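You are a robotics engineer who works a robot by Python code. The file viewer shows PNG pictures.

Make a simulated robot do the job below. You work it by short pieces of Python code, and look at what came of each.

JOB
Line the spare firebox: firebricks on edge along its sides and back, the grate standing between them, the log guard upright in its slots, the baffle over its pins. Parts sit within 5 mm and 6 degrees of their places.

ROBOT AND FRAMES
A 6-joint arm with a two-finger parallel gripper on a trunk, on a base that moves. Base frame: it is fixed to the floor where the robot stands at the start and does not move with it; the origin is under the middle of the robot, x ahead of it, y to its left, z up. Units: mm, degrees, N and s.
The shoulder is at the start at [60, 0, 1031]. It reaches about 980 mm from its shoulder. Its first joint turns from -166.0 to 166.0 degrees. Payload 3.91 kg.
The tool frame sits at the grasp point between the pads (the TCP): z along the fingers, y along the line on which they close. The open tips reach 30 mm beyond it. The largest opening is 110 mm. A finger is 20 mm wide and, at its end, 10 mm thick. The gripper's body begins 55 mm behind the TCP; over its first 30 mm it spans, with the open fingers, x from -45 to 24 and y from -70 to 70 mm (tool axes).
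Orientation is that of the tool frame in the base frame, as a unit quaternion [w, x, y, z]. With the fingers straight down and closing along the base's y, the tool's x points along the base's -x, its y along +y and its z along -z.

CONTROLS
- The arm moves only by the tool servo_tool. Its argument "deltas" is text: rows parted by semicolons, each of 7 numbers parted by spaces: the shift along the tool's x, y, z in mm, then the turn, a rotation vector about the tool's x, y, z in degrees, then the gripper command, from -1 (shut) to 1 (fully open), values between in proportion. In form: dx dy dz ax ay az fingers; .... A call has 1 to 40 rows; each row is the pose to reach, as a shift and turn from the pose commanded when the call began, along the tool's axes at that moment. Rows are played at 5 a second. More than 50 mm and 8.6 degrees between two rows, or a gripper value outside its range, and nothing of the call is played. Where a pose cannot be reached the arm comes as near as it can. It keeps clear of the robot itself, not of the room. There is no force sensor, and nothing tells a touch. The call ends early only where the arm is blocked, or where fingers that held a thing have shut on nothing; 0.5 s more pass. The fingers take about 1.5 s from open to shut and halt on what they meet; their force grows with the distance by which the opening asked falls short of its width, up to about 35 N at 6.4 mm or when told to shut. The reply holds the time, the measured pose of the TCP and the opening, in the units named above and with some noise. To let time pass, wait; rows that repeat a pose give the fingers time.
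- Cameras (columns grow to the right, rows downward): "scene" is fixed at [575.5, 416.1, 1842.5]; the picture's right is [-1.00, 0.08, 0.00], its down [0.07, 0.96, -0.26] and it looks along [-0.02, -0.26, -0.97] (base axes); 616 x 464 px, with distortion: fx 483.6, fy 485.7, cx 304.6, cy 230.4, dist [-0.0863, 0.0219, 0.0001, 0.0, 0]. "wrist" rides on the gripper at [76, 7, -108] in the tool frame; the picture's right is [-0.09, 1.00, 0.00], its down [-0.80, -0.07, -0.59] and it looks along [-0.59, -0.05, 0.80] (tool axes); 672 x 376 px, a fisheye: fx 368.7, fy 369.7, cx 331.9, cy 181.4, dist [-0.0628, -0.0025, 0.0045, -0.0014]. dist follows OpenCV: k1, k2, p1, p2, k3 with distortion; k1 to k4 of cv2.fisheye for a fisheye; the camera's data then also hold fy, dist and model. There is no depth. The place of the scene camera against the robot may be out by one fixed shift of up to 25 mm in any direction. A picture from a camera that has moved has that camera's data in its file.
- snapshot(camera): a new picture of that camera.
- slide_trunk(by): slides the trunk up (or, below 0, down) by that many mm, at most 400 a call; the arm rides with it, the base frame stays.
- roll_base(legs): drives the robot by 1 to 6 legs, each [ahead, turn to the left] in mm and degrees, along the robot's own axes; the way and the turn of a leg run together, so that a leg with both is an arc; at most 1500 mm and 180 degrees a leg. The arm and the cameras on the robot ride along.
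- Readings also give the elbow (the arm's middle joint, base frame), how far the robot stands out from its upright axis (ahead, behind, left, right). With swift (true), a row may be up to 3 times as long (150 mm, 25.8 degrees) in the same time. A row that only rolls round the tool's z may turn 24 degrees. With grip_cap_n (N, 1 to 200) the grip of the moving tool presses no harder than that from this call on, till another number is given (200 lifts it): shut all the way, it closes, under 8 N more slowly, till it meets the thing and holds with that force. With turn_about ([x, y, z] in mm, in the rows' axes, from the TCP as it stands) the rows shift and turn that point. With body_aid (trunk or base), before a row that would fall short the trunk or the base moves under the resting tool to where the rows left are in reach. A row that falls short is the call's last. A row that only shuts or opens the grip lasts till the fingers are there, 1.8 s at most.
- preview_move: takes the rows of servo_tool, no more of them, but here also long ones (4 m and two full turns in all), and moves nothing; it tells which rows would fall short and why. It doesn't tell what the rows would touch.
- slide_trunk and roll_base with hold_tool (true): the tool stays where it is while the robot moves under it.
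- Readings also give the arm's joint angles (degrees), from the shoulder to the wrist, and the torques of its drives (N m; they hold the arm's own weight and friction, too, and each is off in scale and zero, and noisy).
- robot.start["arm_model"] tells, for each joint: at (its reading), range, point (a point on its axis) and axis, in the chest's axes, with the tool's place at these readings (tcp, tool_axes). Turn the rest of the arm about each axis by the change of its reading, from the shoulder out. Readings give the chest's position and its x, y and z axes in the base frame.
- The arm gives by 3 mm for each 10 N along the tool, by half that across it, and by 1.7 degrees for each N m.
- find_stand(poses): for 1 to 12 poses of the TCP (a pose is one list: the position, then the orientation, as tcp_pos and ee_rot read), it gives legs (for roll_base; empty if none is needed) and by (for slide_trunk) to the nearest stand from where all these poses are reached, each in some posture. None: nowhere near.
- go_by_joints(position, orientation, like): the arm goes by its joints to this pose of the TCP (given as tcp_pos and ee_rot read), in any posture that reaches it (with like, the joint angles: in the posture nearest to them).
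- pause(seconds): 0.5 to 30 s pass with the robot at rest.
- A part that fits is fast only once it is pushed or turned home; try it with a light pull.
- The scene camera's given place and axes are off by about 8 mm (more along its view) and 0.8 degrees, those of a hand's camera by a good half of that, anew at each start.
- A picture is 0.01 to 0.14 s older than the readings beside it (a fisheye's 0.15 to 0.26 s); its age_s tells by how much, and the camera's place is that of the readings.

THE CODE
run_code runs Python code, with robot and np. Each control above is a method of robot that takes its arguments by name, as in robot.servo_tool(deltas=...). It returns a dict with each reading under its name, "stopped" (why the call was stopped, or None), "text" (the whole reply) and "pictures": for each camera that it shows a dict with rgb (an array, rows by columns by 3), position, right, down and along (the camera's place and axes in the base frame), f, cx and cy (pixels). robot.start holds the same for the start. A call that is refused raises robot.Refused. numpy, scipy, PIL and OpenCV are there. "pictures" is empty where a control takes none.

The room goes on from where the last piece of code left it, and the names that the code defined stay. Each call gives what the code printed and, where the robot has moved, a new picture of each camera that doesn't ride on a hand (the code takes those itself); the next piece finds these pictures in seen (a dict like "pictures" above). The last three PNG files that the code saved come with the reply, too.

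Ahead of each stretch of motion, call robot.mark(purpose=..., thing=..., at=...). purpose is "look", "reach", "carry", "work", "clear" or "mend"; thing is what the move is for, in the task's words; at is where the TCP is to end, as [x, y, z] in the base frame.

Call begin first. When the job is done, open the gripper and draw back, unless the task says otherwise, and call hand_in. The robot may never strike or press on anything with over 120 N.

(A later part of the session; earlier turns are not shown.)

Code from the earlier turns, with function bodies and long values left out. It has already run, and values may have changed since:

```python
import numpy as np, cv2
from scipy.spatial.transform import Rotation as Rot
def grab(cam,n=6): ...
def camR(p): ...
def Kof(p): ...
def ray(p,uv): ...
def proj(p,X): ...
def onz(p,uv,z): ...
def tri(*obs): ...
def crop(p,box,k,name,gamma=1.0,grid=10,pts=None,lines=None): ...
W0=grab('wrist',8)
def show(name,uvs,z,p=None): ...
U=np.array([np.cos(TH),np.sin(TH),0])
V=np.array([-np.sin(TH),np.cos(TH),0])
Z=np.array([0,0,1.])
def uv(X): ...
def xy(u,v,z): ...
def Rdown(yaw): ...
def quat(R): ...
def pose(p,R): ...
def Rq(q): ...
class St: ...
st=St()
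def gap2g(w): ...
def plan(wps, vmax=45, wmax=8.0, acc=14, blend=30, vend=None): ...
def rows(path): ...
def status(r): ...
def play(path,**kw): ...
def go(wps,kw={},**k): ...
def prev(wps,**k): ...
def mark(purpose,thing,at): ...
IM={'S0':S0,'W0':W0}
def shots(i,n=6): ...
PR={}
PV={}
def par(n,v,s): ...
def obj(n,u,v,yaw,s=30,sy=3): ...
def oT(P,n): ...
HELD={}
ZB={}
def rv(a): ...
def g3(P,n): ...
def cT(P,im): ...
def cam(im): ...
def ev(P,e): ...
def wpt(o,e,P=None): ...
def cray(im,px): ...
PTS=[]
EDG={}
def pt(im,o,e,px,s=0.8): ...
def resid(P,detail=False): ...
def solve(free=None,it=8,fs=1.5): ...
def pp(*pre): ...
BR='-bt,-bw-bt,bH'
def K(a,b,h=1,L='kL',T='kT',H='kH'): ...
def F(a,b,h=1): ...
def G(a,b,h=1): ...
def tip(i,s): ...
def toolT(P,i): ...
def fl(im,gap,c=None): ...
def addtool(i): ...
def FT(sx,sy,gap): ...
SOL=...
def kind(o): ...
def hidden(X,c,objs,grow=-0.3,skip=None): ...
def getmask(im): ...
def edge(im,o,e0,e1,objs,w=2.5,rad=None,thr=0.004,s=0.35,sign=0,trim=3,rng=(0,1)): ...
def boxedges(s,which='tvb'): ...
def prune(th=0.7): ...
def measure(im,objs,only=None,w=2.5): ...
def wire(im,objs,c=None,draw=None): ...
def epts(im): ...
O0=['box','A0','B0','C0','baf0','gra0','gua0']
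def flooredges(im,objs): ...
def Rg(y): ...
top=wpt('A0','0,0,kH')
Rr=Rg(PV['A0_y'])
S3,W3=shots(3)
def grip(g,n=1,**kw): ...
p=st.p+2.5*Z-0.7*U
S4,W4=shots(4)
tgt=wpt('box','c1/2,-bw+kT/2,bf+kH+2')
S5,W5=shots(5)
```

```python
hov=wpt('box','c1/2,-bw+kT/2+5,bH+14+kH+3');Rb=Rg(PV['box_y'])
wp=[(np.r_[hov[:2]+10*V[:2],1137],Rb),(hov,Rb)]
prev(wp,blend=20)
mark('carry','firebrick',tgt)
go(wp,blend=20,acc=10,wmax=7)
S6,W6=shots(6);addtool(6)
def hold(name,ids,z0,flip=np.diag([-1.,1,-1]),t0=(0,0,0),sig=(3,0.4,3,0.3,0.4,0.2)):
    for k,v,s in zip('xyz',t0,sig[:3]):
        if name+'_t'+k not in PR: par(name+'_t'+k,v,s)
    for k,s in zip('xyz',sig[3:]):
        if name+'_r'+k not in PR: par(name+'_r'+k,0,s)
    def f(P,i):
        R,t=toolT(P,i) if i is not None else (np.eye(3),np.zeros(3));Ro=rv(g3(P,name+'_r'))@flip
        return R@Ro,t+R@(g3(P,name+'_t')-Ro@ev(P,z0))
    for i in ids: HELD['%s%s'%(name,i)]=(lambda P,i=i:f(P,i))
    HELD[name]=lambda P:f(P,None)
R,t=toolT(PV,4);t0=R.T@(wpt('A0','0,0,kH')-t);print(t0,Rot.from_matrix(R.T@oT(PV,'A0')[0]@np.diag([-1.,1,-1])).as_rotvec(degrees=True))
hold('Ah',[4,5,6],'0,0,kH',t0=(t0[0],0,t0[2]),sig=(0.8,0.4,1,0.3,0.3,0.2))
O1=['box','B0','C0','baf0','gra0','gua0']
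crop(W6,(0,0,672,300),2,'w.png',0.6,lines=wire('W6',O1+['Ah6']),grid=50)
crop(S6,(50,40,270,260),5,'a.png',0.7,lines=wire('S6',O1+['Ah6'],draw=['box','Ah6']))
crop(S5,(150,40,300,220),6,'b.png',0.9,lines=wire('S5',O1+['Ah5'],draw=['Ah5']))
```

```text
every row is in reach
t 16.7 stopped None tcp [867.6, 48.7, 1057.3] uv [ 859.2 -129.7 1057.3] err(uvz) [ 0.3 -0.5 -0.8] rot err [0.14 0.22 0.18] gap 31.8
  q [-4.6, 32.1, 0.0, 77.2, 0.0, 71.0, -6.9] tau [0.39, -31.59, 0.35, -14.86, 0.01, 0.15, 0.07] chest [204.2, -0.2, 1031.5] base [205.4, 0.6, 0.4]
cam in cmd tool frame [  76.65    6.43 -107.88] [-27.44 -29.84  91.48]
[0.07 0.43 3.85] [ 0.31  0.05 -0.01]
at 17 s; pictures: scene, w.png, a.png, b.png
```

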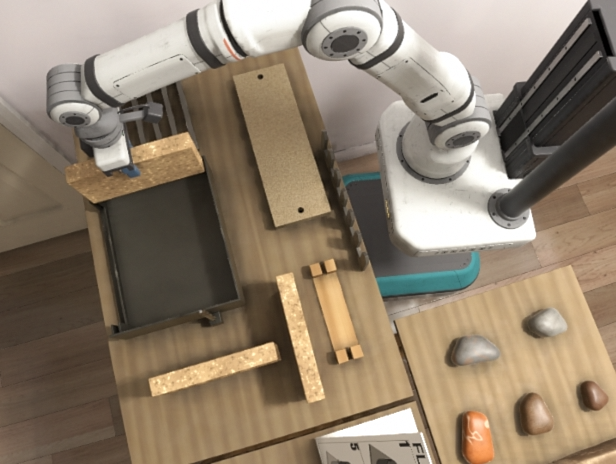

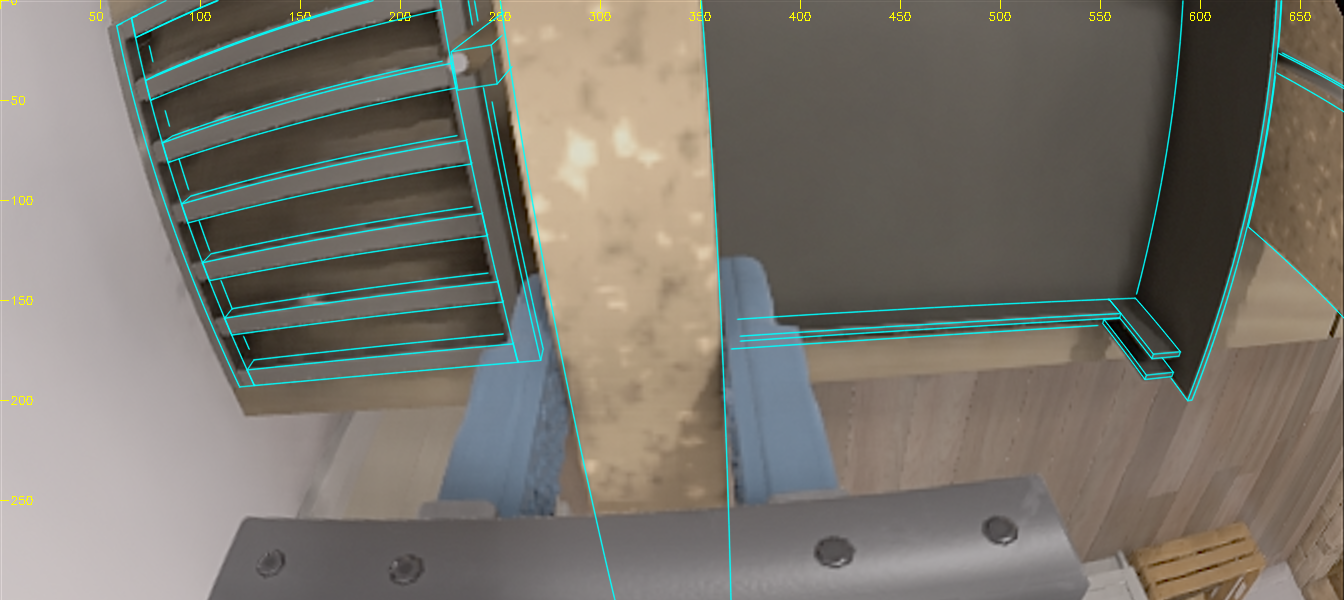

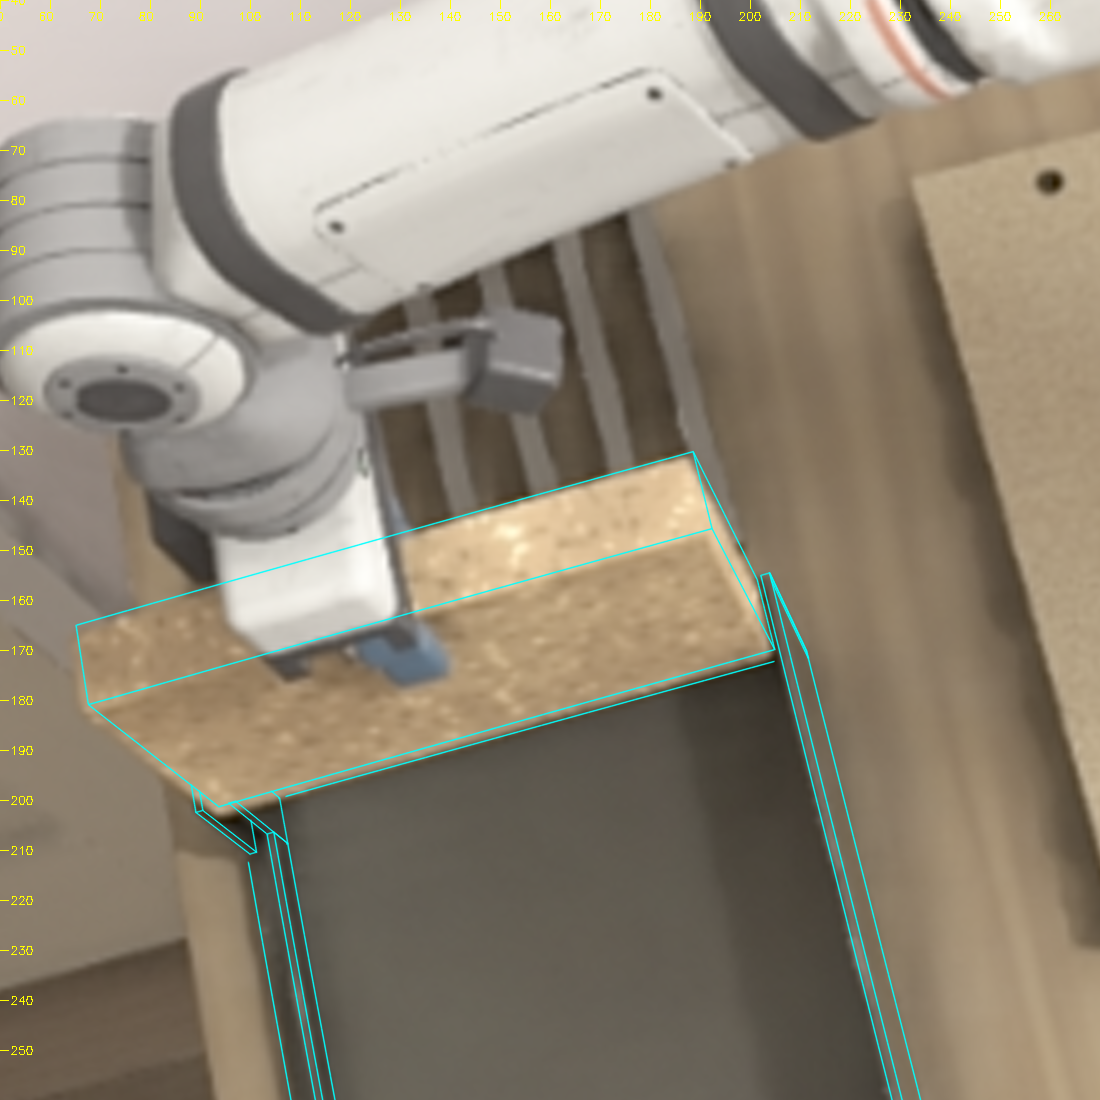

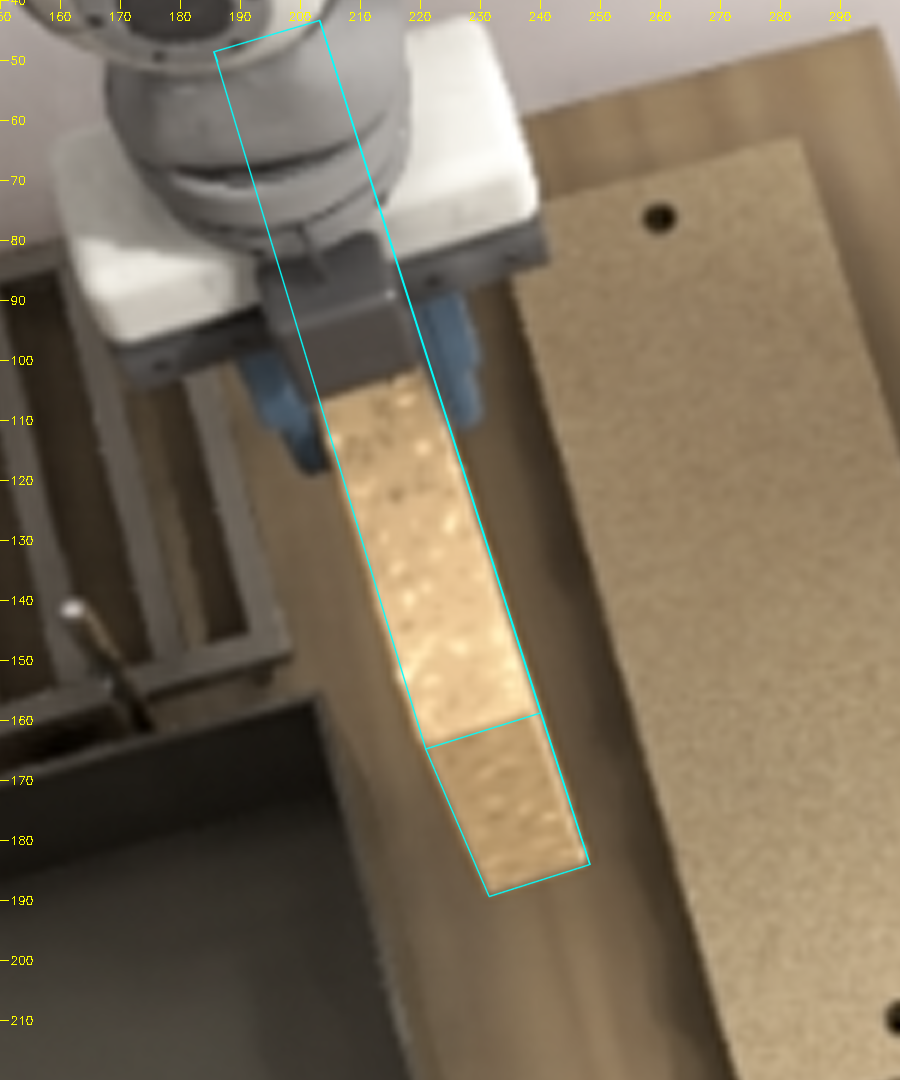

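```python
def addmask(im,poly): cv2.fillPoly(getmask(im),[np.array(poly,np.int32)],1)
addmask('S6',[(88,120),(135,120),(145,182),(95,182)]);addmask('S5',[(150,0),(260,0),(250,118),(150,124)])
def drop(f):
    for k in [k for k in EDG if f(k)]: del EDG[k]
drop(lambda k:k[1]=='gra0'); PTS[:]=[p for p in PTS if not(p[1]=='gra0' and ',-1*gW' in p[2])]
PR['kT']=(32,0.2)
def fastsolve(**k): solve(**k)
for i in (5,6):
    measure('W%d'%i,O1+['Ah%d'%i],['box','baf0','Ah%d'%i,'C0'])
    for e0,e1 in boxedges(SOL['k'][0]): edge('S%d'%i,'Ah%d'%i,e0,e1,['Ah%d'%i],2.5,thr=0.04)
measure('W4',O1+['Ah4'],['box','baf0','Ah4'])
pt('W5','baf0','pb,0,fT',(422.5,149.8),.5);pt('W6','box','pa,-pb,pH',(229,31),1.5);pt('W3','box','pa,-pb,pH',(21.5,226.5),1.5)
PTS[:]=[p for p in PTS if not(p[0] in('W2','W0') and 'pH' in p[2])]
flooredges('W5',O1+['Ah5']);flooredges('W6',O1+['Ah6'])
prune();solve(fs=0.6);pp('zt','b','k','A','h_','c','W','p','s')
crop(W6,(30,0,300,215),5,'a.png',0.6)
crop(W6,(480,100,640,215),8,'b.png',0.5,pts=epts('W6'))
crop(S6,(50,110,230,230),7,'c.png',0.7,lines=wire('S6',O1+['Ah6'],draw=['box','Ah6']))
def inbox(X): R,t=oT(PV,'box');return (np.array(X)-t)@R
for a in(-1,1):
    for b in(-1,1): print(inbox(wpt('Ah6',K(a,b,0))),inbox(wpt('Ah6',K(a,b,1))))
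```

```text
n 3805 rms 0.38
s_tx=7.97(1.69)  s_rx=0.76(0.11)  h_tx=3.29(0.26)  h_rx=0.18(0.07)  s_ty=13.74(1.81)  s_ry=0.06(0.10)  h_ty=-6.60(0.37)  h_ry=0.26(0.07)  s_tz=-11.09(1.71)  s_rz=0.63(0.10)  h_tz=-10.56(0.70)  h_rz=-0.08(0.09)  zt=849.37(1.04)  bw=149.08(0.33)  bt=3.59(0.14)  bH=82.11(0.75)  bD=250.29(0.82)  bf=6.86(0.85)  c1=232.21(0.75)  ct=2.98(0.26)  sw=10.86(0.41)  cp=21.45(0.83)  cH=62.42(1.00)  sH=22.43(1.02)  pa=60.21(0.73)  pb=165.21(0.38)  pH=155.51(1.17)  pr=4.00(1.50)  kL=227.70(0.49)  kT=31.67(0.10)  kH=110.47(0.73)  box_u=742.73(0.47)  box_v=-1.08(0.54)  box_y=-0.55(0.11)  A0_u=686.55(0.32)  A0_v=-142.60(0.43)  A0_y=91.64(0.12)  baf0_u=577.42(0.36)  baf0_v=-164.92(0.47)  baf0_y=89.37(0.11)  W0_tx=0.03(0.47)  W0_rx=-0.02(0.07)  W0_ty=0.22(0.46)  W0_ry=0.05(0.08)  W0_tz=0.00(0.44)  W0_rz=0.03(0.07)  W1_tx=0.32(0.40)  W1_rx=-0.07(0.08)  W1_ty=0.08(0.41)  W1_ry=0.08(0.07)  W1_tz=0.01(0.41)  W1_rz=0.00(0.07)  W2_tx=-0.99(0.35)  W2_rx=0.08(0.07)  W2_ty=-0.26(0.38)  W2_ry=0.06(0.06)  W2_tz=0.69(0.34)  W2_rz=0.08(0.06)  W3_tx=0.44(0.30)  W3_rx=0.01(0.10)  W3_ty=-0.38(0.35)  W3_ry=0.07(0.07)  W3_tz=0.52(0.32)  W3_rz=0.02(0.08)  W4_tx=-0.10(0.32)  W4_rx=-0.11(0.10)  W4_ty=-0.02(0.36)  W4_ry=-0.04(0.07)  W4_tz=-1.14(0.33)  W4_rz=0.03(0.09)  Ah_tx=0.39(0.43)  Ah_ty=0.22(0.18)  Ah_tz=2.83(0.69)  Ah_rx=-0.09(0.17)  Ah_ry=0.05(0.19)  Ah_rz=-0.06(0.11)  W6_tx=0.20(0.44)  W6_rx=0.05(0.09)  W6_ty=0.62(0.44)  W6_ry=-0.03(0.09)  W6_tz=-0.34(0.42)  W6_rz=-0.01(0.08)  W5_tx=0.09(0.40)  W5_rx=0.00(0.07)  W5_ty=-0.28(0.38)  W5_ry=-0.01(0.07)  W5_tz=0.27(0.36)  W5_rz=-0.03(0.07)
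[   2.07 -142.94   95.01] [   2.69 -143.26  205.48]
[   1.84 -111.27   95.11] [   2.46 -111.59  205.57]
[ 229.76 -141.25   93.74] [ 230.38 -141.58  204.21]
[ 229.53 -109.58   93.84] [ 230.14 -109.91  204.3 ]
at 17 s; pictures: a.png, b.png, c.png
```

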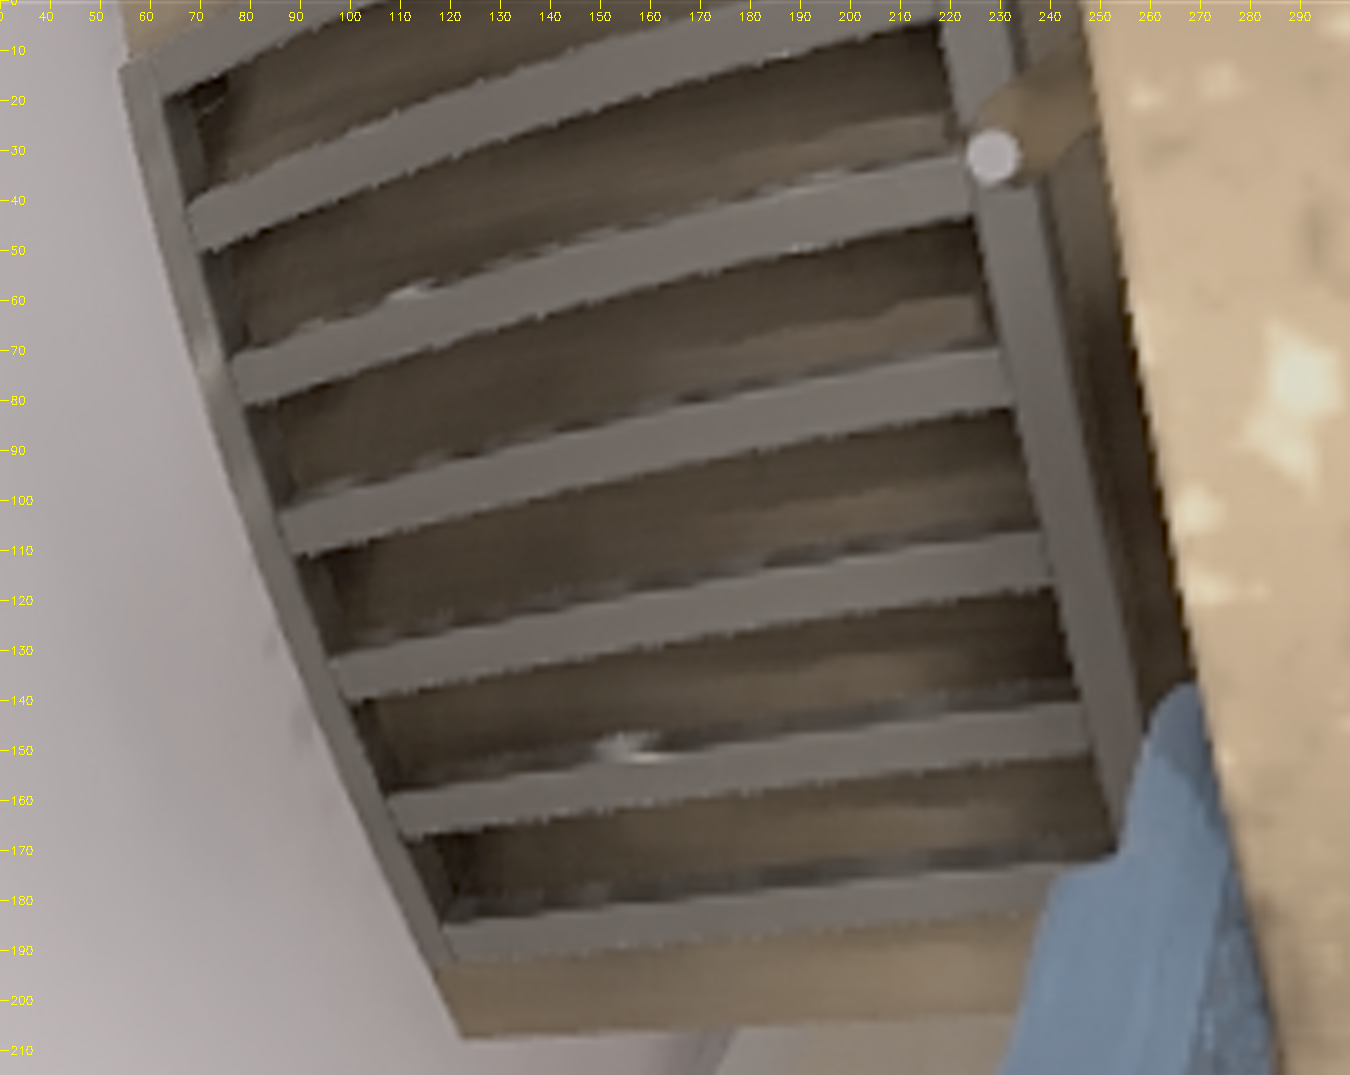

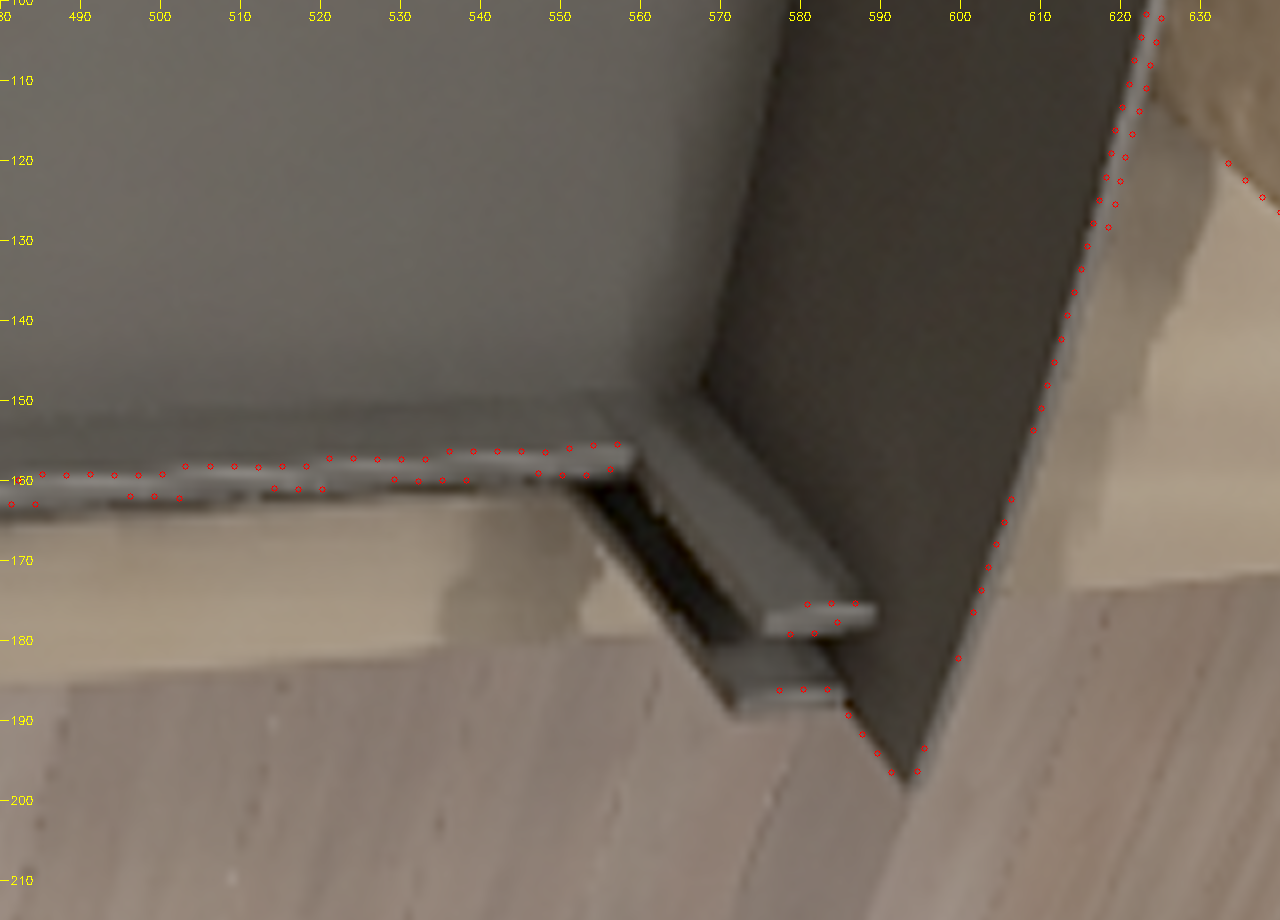

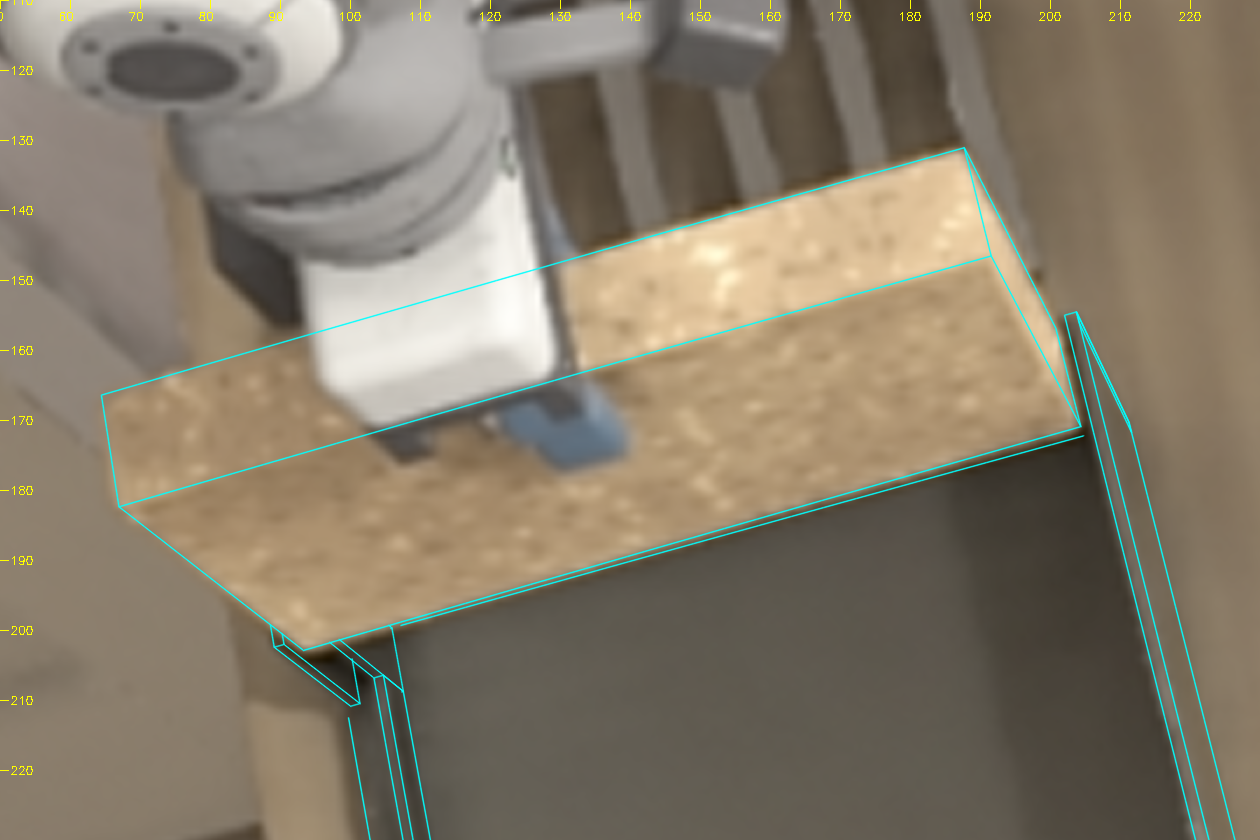

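```python
def cmdfor(o,a,b,z,yaw,tilt=(0,0,0)):
    Rb_,tb=oT(PV,'box');Rd=Rb_@rv(tilt)@rv([0,0,yaw]);td=tb+Rb_@np.array([a,b,z],float)
    R,t=oT(PV,o);D=Rd@R.T
    return td+D@(st.p-t),D@st.R
a0=PV['c1']/2;b0=-PV['bw']+PV['kT']/2
wp=[cmdfor('Ah6',a0+1.2,b0+4,84,0),cmdfor('Ah6',a0+1.2,b0+4,78,0),cmdfor('Ah6',a0-0.6,b0+3,66,0),cmdfor('Ah6',a0-0.4,b0+1,20,0),cmdfor('Ah6',a0,b0+0.7,PV['bf']-1.5,0)]
mark('carry','firebrick',wp[-1][0])
go(wp,vmax=12,acc=4,vend=2,blend=3)
S7,W7=shots(7);addtool(7);hold('Ah',[7],'0,0,kH')
crop(W7,(0,0,672,300),2,'w.png',0.6,lines=wire('W7',O1+['Ah7']),grid=50)
crop(S7,(50,110,230,230),7,'c.png',0.7)
```

```text
t 19.2 stopped None tcp [867.7, 42.2, 971.8] uv [ 858.  -136.1  971.8] err(uvz) [-0.5 -1.   2.7] rot err [0.17 0.32 0.03] gap 31.8
  q [-3.9, 36.2, 0.0, 84.2, 0.0, 59.5, -7.1] tau [-0.42, -27.32, 0.14, -11.71, -0.08, 0.29, 0.22] chest [203.6, -0.2, 1031.7] base [205.4, 0.6, 0.4]
cam in cmd tool frame [  76.54    5.43 -110.69] [-27.57 -29.73  91.58]
at 19 s; pictures: scene, w.png, c.png
```

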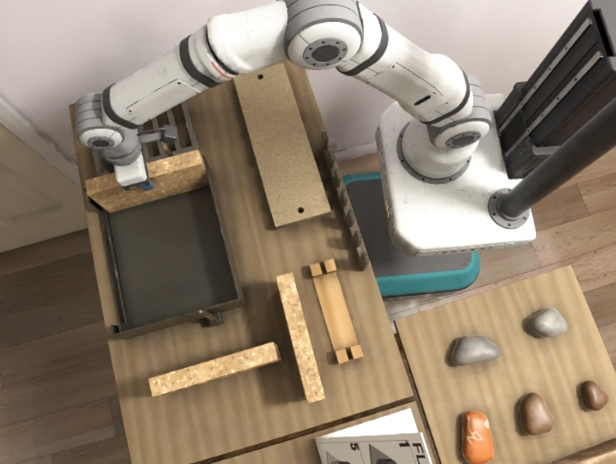

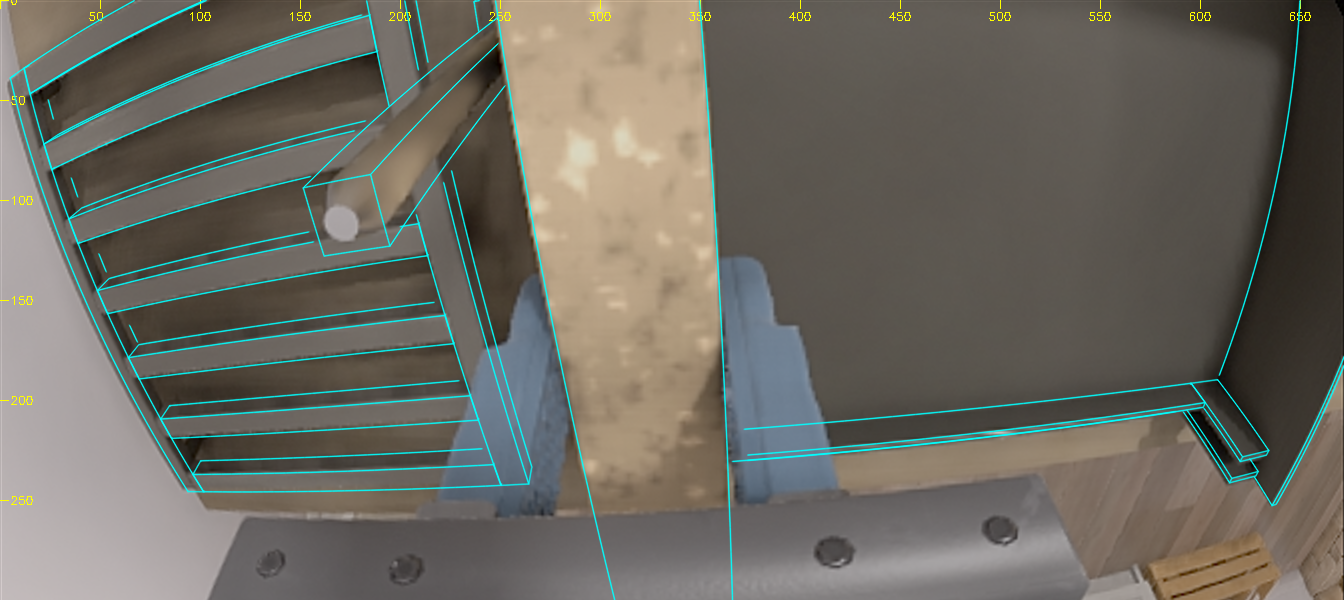

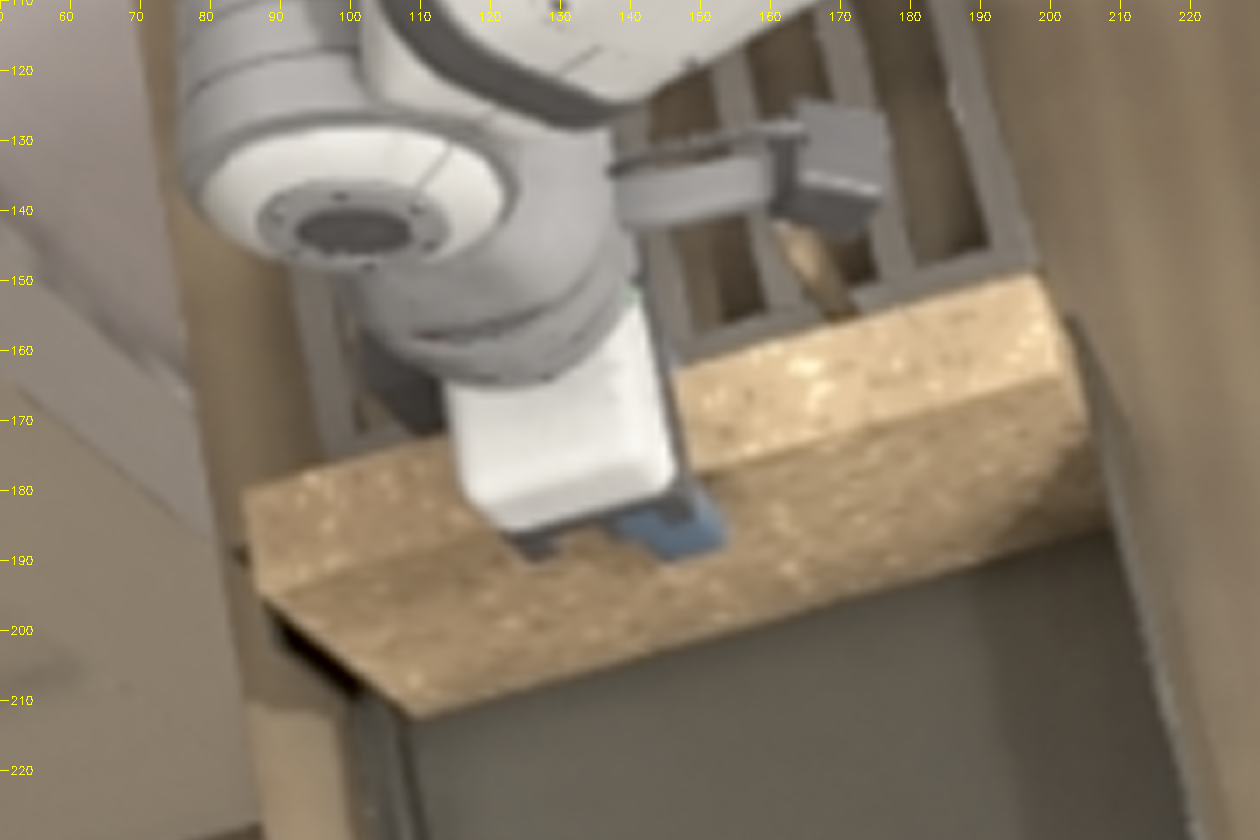

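```python
mark('clear','firebrick',st.p+70*Z)
play([(st.p-1*Z,st.R,-1.0),(st.p-1*Z,st.R,gap2g(56))])
top=wpt('C0','0,0,kH');Rr=Rg(PV['C0_y'])
mark('reach','firebrick',top+3*Z)
go([(np.r_[st.p[:2],1065],),(np.r_[top[:2],1065],Rr),(top+3*Z,Rr)],vend=8)
S8,W8=shots(8);addtool(8)
obj('A1',PV['box_u']+a0,PV['box_v']+b0,PV['box_y'],5,2);ZB['A1']='bf'
O2=O1+['A1']
crop(W8,(0,0,672,300),2,'w.png',0.6,lines=wire('W8',O2),grid=50)
crop(S8,(50,110,230,230),7,'c.png',0.7,lines=wire('S8',O2,draw=['A1']))
```

```text
t 20.8 stopped None tcp [867.1, 41.1, 966.8] uv [ 857.2 -137.1  966.8] err(uvz) [-1.4 -1.9 -1.3] rot err [ 0.29  0.3  -0.43] gap 55.7
  q [-4.0, 36.7, 0.0, 84.2, 0.0, 59.1, -6.6] tau [-0.25, -22.35, 0.18, -8.09, 0.04, 0.05, 0.06] chest [202.0, -0.3, 1031.3] base [205.4, 0.6, 0.4]
t 24.6 stopped None tcp [745.7, 421.0, 960.8] uv [816.  259.6 960.8] err(uvz) [ 0.   0.1 -2. ] rot err [ 0.13  0.1  -0.23] gap 55.7
  q [-41.0, 42.0, 0.0, 75.5, 0.1, 62.7, 29.5] tau [-0.07, -24.13, 0.03, -7.84, 0.04, -0.05, 0.09] chest [201.7, -0.3, 1031.3] base [205.4, 0.6, 0.4]
cam in cmd tool frame [  76.37    6.7  -106.96] [-27.45 -29.98  91.58]
at 25 s; pictures: scene, w.png, c.png
```

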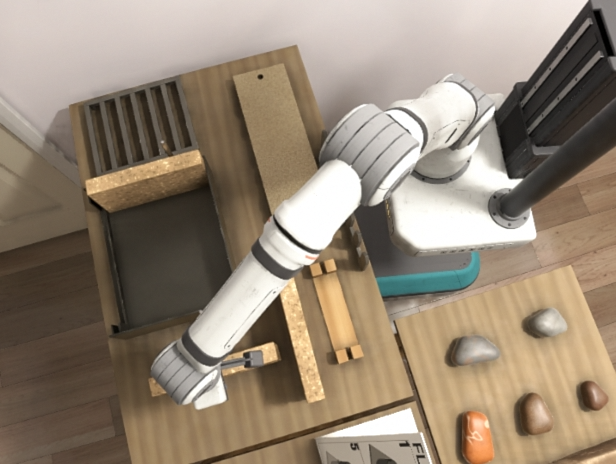

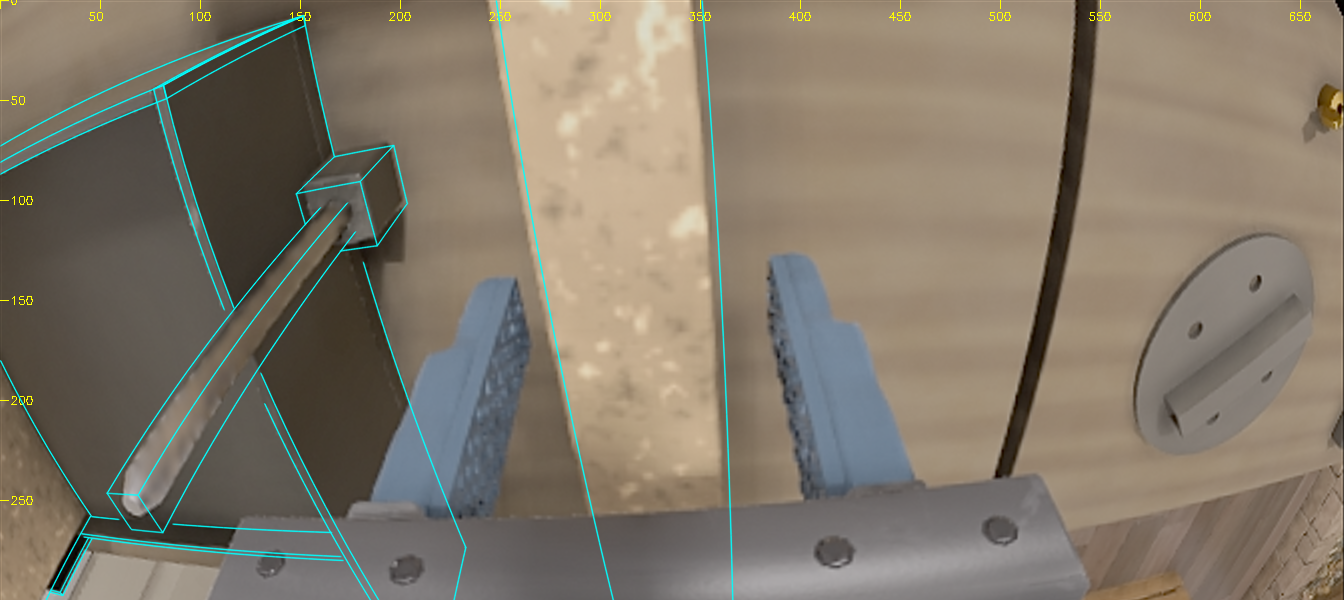

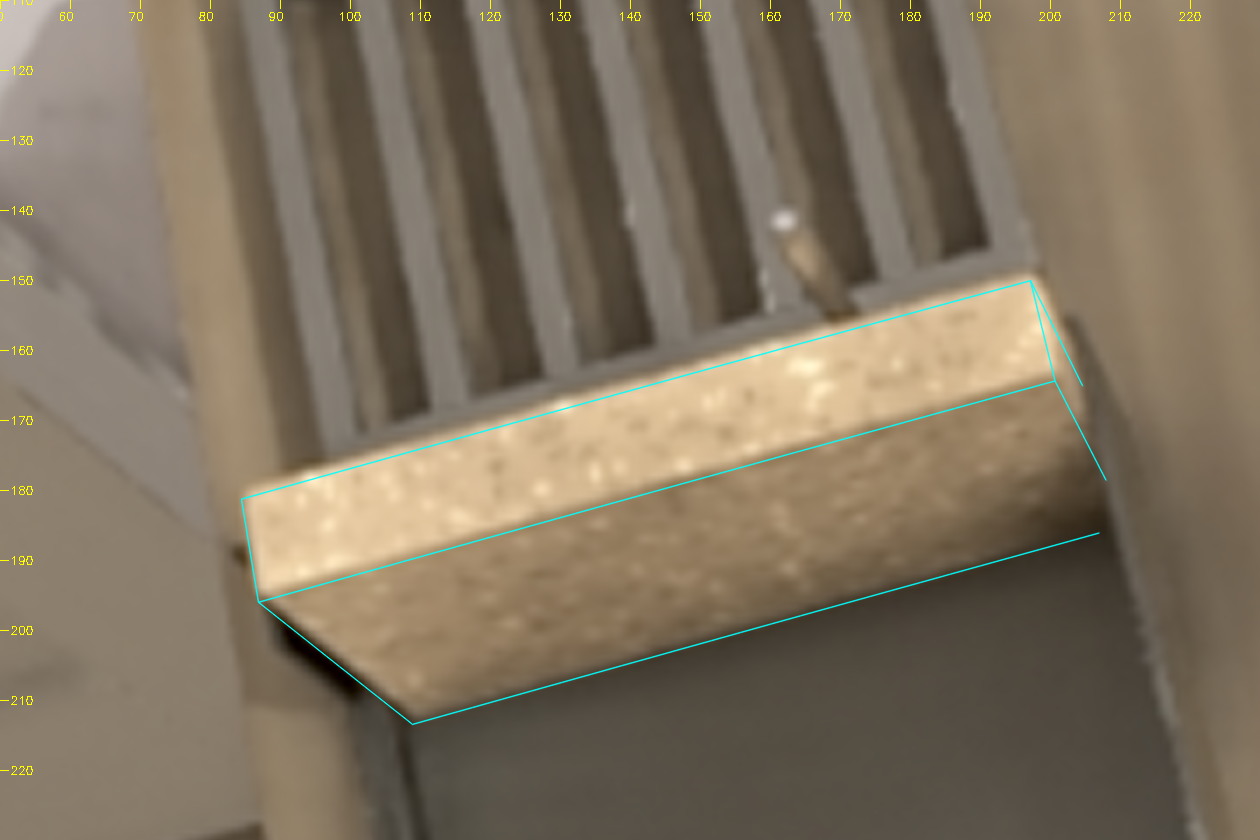

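```python
import time
def brickS(im,o,objs,w=2.5,which='tvb'):
    for e0,e1 in boxedges(SOL['k'][0],which): edge(im,o,e0,e1,objs,w,thr=0.04)
brickS('S8','A1',O2)
measure('W8',O2,['C0'],w=5);measure('W8',O2,['box']);measure('W7',O1+['Ah7'],['box']);flooredges('W7',O1+['Ah7'])
pt('W7','box','pa,-pb,pH',(170.5,111.5),1);pt('W8','box','pa,pb,pH',(66.5,253),1.5)
for im in ('W7','W6'): edge(im,'box','c1,-bw,bf','c1,bw,bf',O1+['Ah'+im[1]],2.5,thr=0.006,s=0.6)
pt('W6','gra0',G(-1,-1),(54,13.5));pt('W6','gra0',G(1,-1),(116.8,193));pt('S0','gra0',G(1,-1),(83.3,102.5),1.5)
pt('W6','gra0','-gL/2+gb,-gW/2+gr,gH',(62,19.5));pt('W6','gra0','gL/2-gb,-gW/2+gr,gH',(119,184.7));pt('W6','gra0','gb/2,gW/2-gr,gH',(232.8,81.3));pt('W6','gra0','-gb/2,gW/2-gr,gH',(230,69))
pt('S0','gra0','gL/2-gb,-gW/2+gr,gH',(88.5,105.3));pt('S0','gra0','-gL/2+gb,-gW/2+gr,gH',(174.8,80.3));pt('S0','gra0','-gL/2+gb,gW/2-gr,gH',(191.5,144.8))
t_=time.time();prune();solve(fs=0.6);print(time.time()-t_)
for im,ob in(('S0',O0),('W6',O1+['Ah6']),('W7',O1+['Ah7']),('W2',O0),('W3',O0)): measure(im,ob,['gra0'])
prune();solve(fs=0.6);pp('zt','b','k','A','C','h_','c','p','g','W8')
def corners(o): 
    for a in(-1,1):
        for b in(-1,1): print(o,inbox(wpt(o,K(a,b,0))),inbox(wpt(o,K(a,b,1))))
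corners('A1')
def rel(i,o,e,flip=np.diag([-1.,1,-1])):
    R,t=toolT(PV,i);t0=R.T@(wpt(o,e)-t);a=Rot.from_matrix(R.T@oT(PV,o)[0]@flip.T).as_rotvec(degrees=True);print('in tool',t0,a);return t0
rel(8,'C0','0,0,kH')
```

```text
n 4483 rms 0.38
1.2264561653137207
n 6106 rms 0.34
h_tx=3.48(0.24)  h_rx=0.19(0.07)  h_ty=-6.66(0.36)  h_ry=0.22(0.06)  h_tz=-10.77(0.63)  h_rz=-0.06(0.07)  zt=849.37(0.93)  bw=149.12(0.23)  bt=3.60(0.12)  bH=82.31(0.67)  bD=251.05(0.70)  bf=7.17(0.73)  c1=232.46(0.52)  ct=2.73(0.23)  cp=21.30(0.83)  cH=62.49(0.77)  pa=60.56(0.46)  pb=165.18(0.30)  pH=155.68(0.86)  pr=4.00(1.50)  kL=227.50(0.38)  kT=31.57(0.10)  kH=110.56(0.64)  gL=225.95(0.58)  gW=191.07(0.82)  gH=24.66(0.86)  gb=11.27(0.15)  gr=10.94(0.57)  box_u=742.55(0.33)  box_v=-1.47(0.34)  box_y=-0.55(0.08)  A0_u=686.42(0.29)  A0_v=-142.88(0.35)  A0_y=91.62(0.10)  C0_u=815.88(0.65)  C0_v=258.63(0.47)  C0_y=-0.41(0.15)  baf0_u=577.32(0.34)  baf0_v=-165.21(0.40)  baf0_y=89.34(0.09)  gra0_u=865.40(0.48)  gra0_v=-296.29(0.59)  gra0_y=0.48(0.11)  gua0_u=490.31(0.53)  gua0_v=5.86(0.61)  gua0_y=89.43(0.24)  Ah_tx=0.52(0.38)  Ah_ty=0.36(0.19)  Ah_tz=2.42(0.65)  Ah_rx=-0.04(0.17)  Ah_ry=0.14(0.18)  Ah_rz=-0.00(0.10)  A1_u=857.49(0.52)  A1_v=-136.80(0.59)  A1_y=-0.62(0.29)  W8_tx=0.04(0.43)  W8_rx=0.06(0.10)  W8_ty=0.22(0.43)  W8_ry=0.04(0.09)  W8_tz=0.68(0.39)  W8_rz=0.01(0.09)
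A1 [   2.47 -149.87    7.17] [   2.47 -149.87  117.73]
A1 [   2.51 -118.3     7.17] [   2.51 -118.3   117.73]
A1 [ 229.97 -150.14    7.17] [ 229.97 -150.14  117.73]
A1 [ 230.01 -118.56    7.17] [ 230.01 -118.56  117.73]
in tool [-0.47 -0.85  2.01] [ 0.06 -0.26  0.18]
at 25 s; pictures: none, as the robot has not moved
```

```python
p=st.p+1.0*Z-0.85*V+0.4*U
mark('reach','firebrick',p)
play([(p,st.R,gap2g(48)),(p,st.R,-1.0)])
S9,W9=shots(9);addtool(9)
hov=wpt('box','c1/2+1,bw-kT/2-5,bH+14+kH+4');Rb=Rg(PV['box_y'])
mark('carry','firebrick',wpt('box','c1/2,bw-kT/2,bf+kH+3'))
go([(np.r_[st.p[:2],1142],),(np.r_[hov[:2],1142],Rb),(hov,Rb)],blend=22,acc=10,vmax=38,vend=7)
S10,W10=shots(10);addtool(10)
O3=['box','B0','baf0','gra0','gua0','A1']
measure('W9',O2,['box']);prune();solve(fs=0.6)
t0=rel(9,'C0','0,0,kH')
hold('Ch',[9,10],'0,0,kH',t0=(t0[0],0,t0[2]),sig=(0.8,0.4,1,0.3,0.3,0.2))
crop(W9,(150,0,520,280),2,'b.png',0.8,grid=50)
crop(W10,(0,0,672,300),2,'w.png',0.6,lines=wire('W10',O3+['Ch10']),grid=50)
crop(S10,(60,200,280,360),6,'a.png',0.7,lines=wire('S10',O3+['Ch10'],draw=['box','Ch10']))
```

```text
t 25.7 stopped None tcp [745.8, 420.2, 961.8] uv [816.  258.8 961.8] err(uvz) [-0.4  0.1 -2. ] rot err [ 0.01  0.11 -0.23] gap 32.1
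  q [-40.9, 41.9, 0.0, 75.3, 0.1, 62.9, 29.4] tau [1.08, -24.68, 0.1, -8.94, -0.11, 0.02, 0.02] chest [201.8, 0.0, 1031.2] base [205.4, 0.6, 0.4]
cam in cmd tool frame [  75.21    8.25 -107.46] [-27.47 -29.99  91.66]
t 30.0 stopped None tcp [817.2, 296.4, 1059.4] uv [ 860.5  123.  1059.4] err(uvz) [-0.5 -2.7 -0.8] rot err [ 0.05  0.46 -0.23] gap 32.1
  q [-28.1, 35.7, 0.0, 70.6, 0.2, 73.9, 17.1] tau [-0.21, -33.27, 0.07, -14.77, 0.04, 0.14, 0.07] chest [202.7, -0.4, 1031.8] base [205.4, 0.6, 0.4]
cam in cmd tool frame [  74.25    6.05 -107.56] [-27.3  -29.91  91.79]
n 6241 rms 0.34
in tool [ 0.41 -0.98  2.77] [ 0.04 -0.29  0.04]
at 30 s; pictures: scene, b.png, w.png, a.png
```

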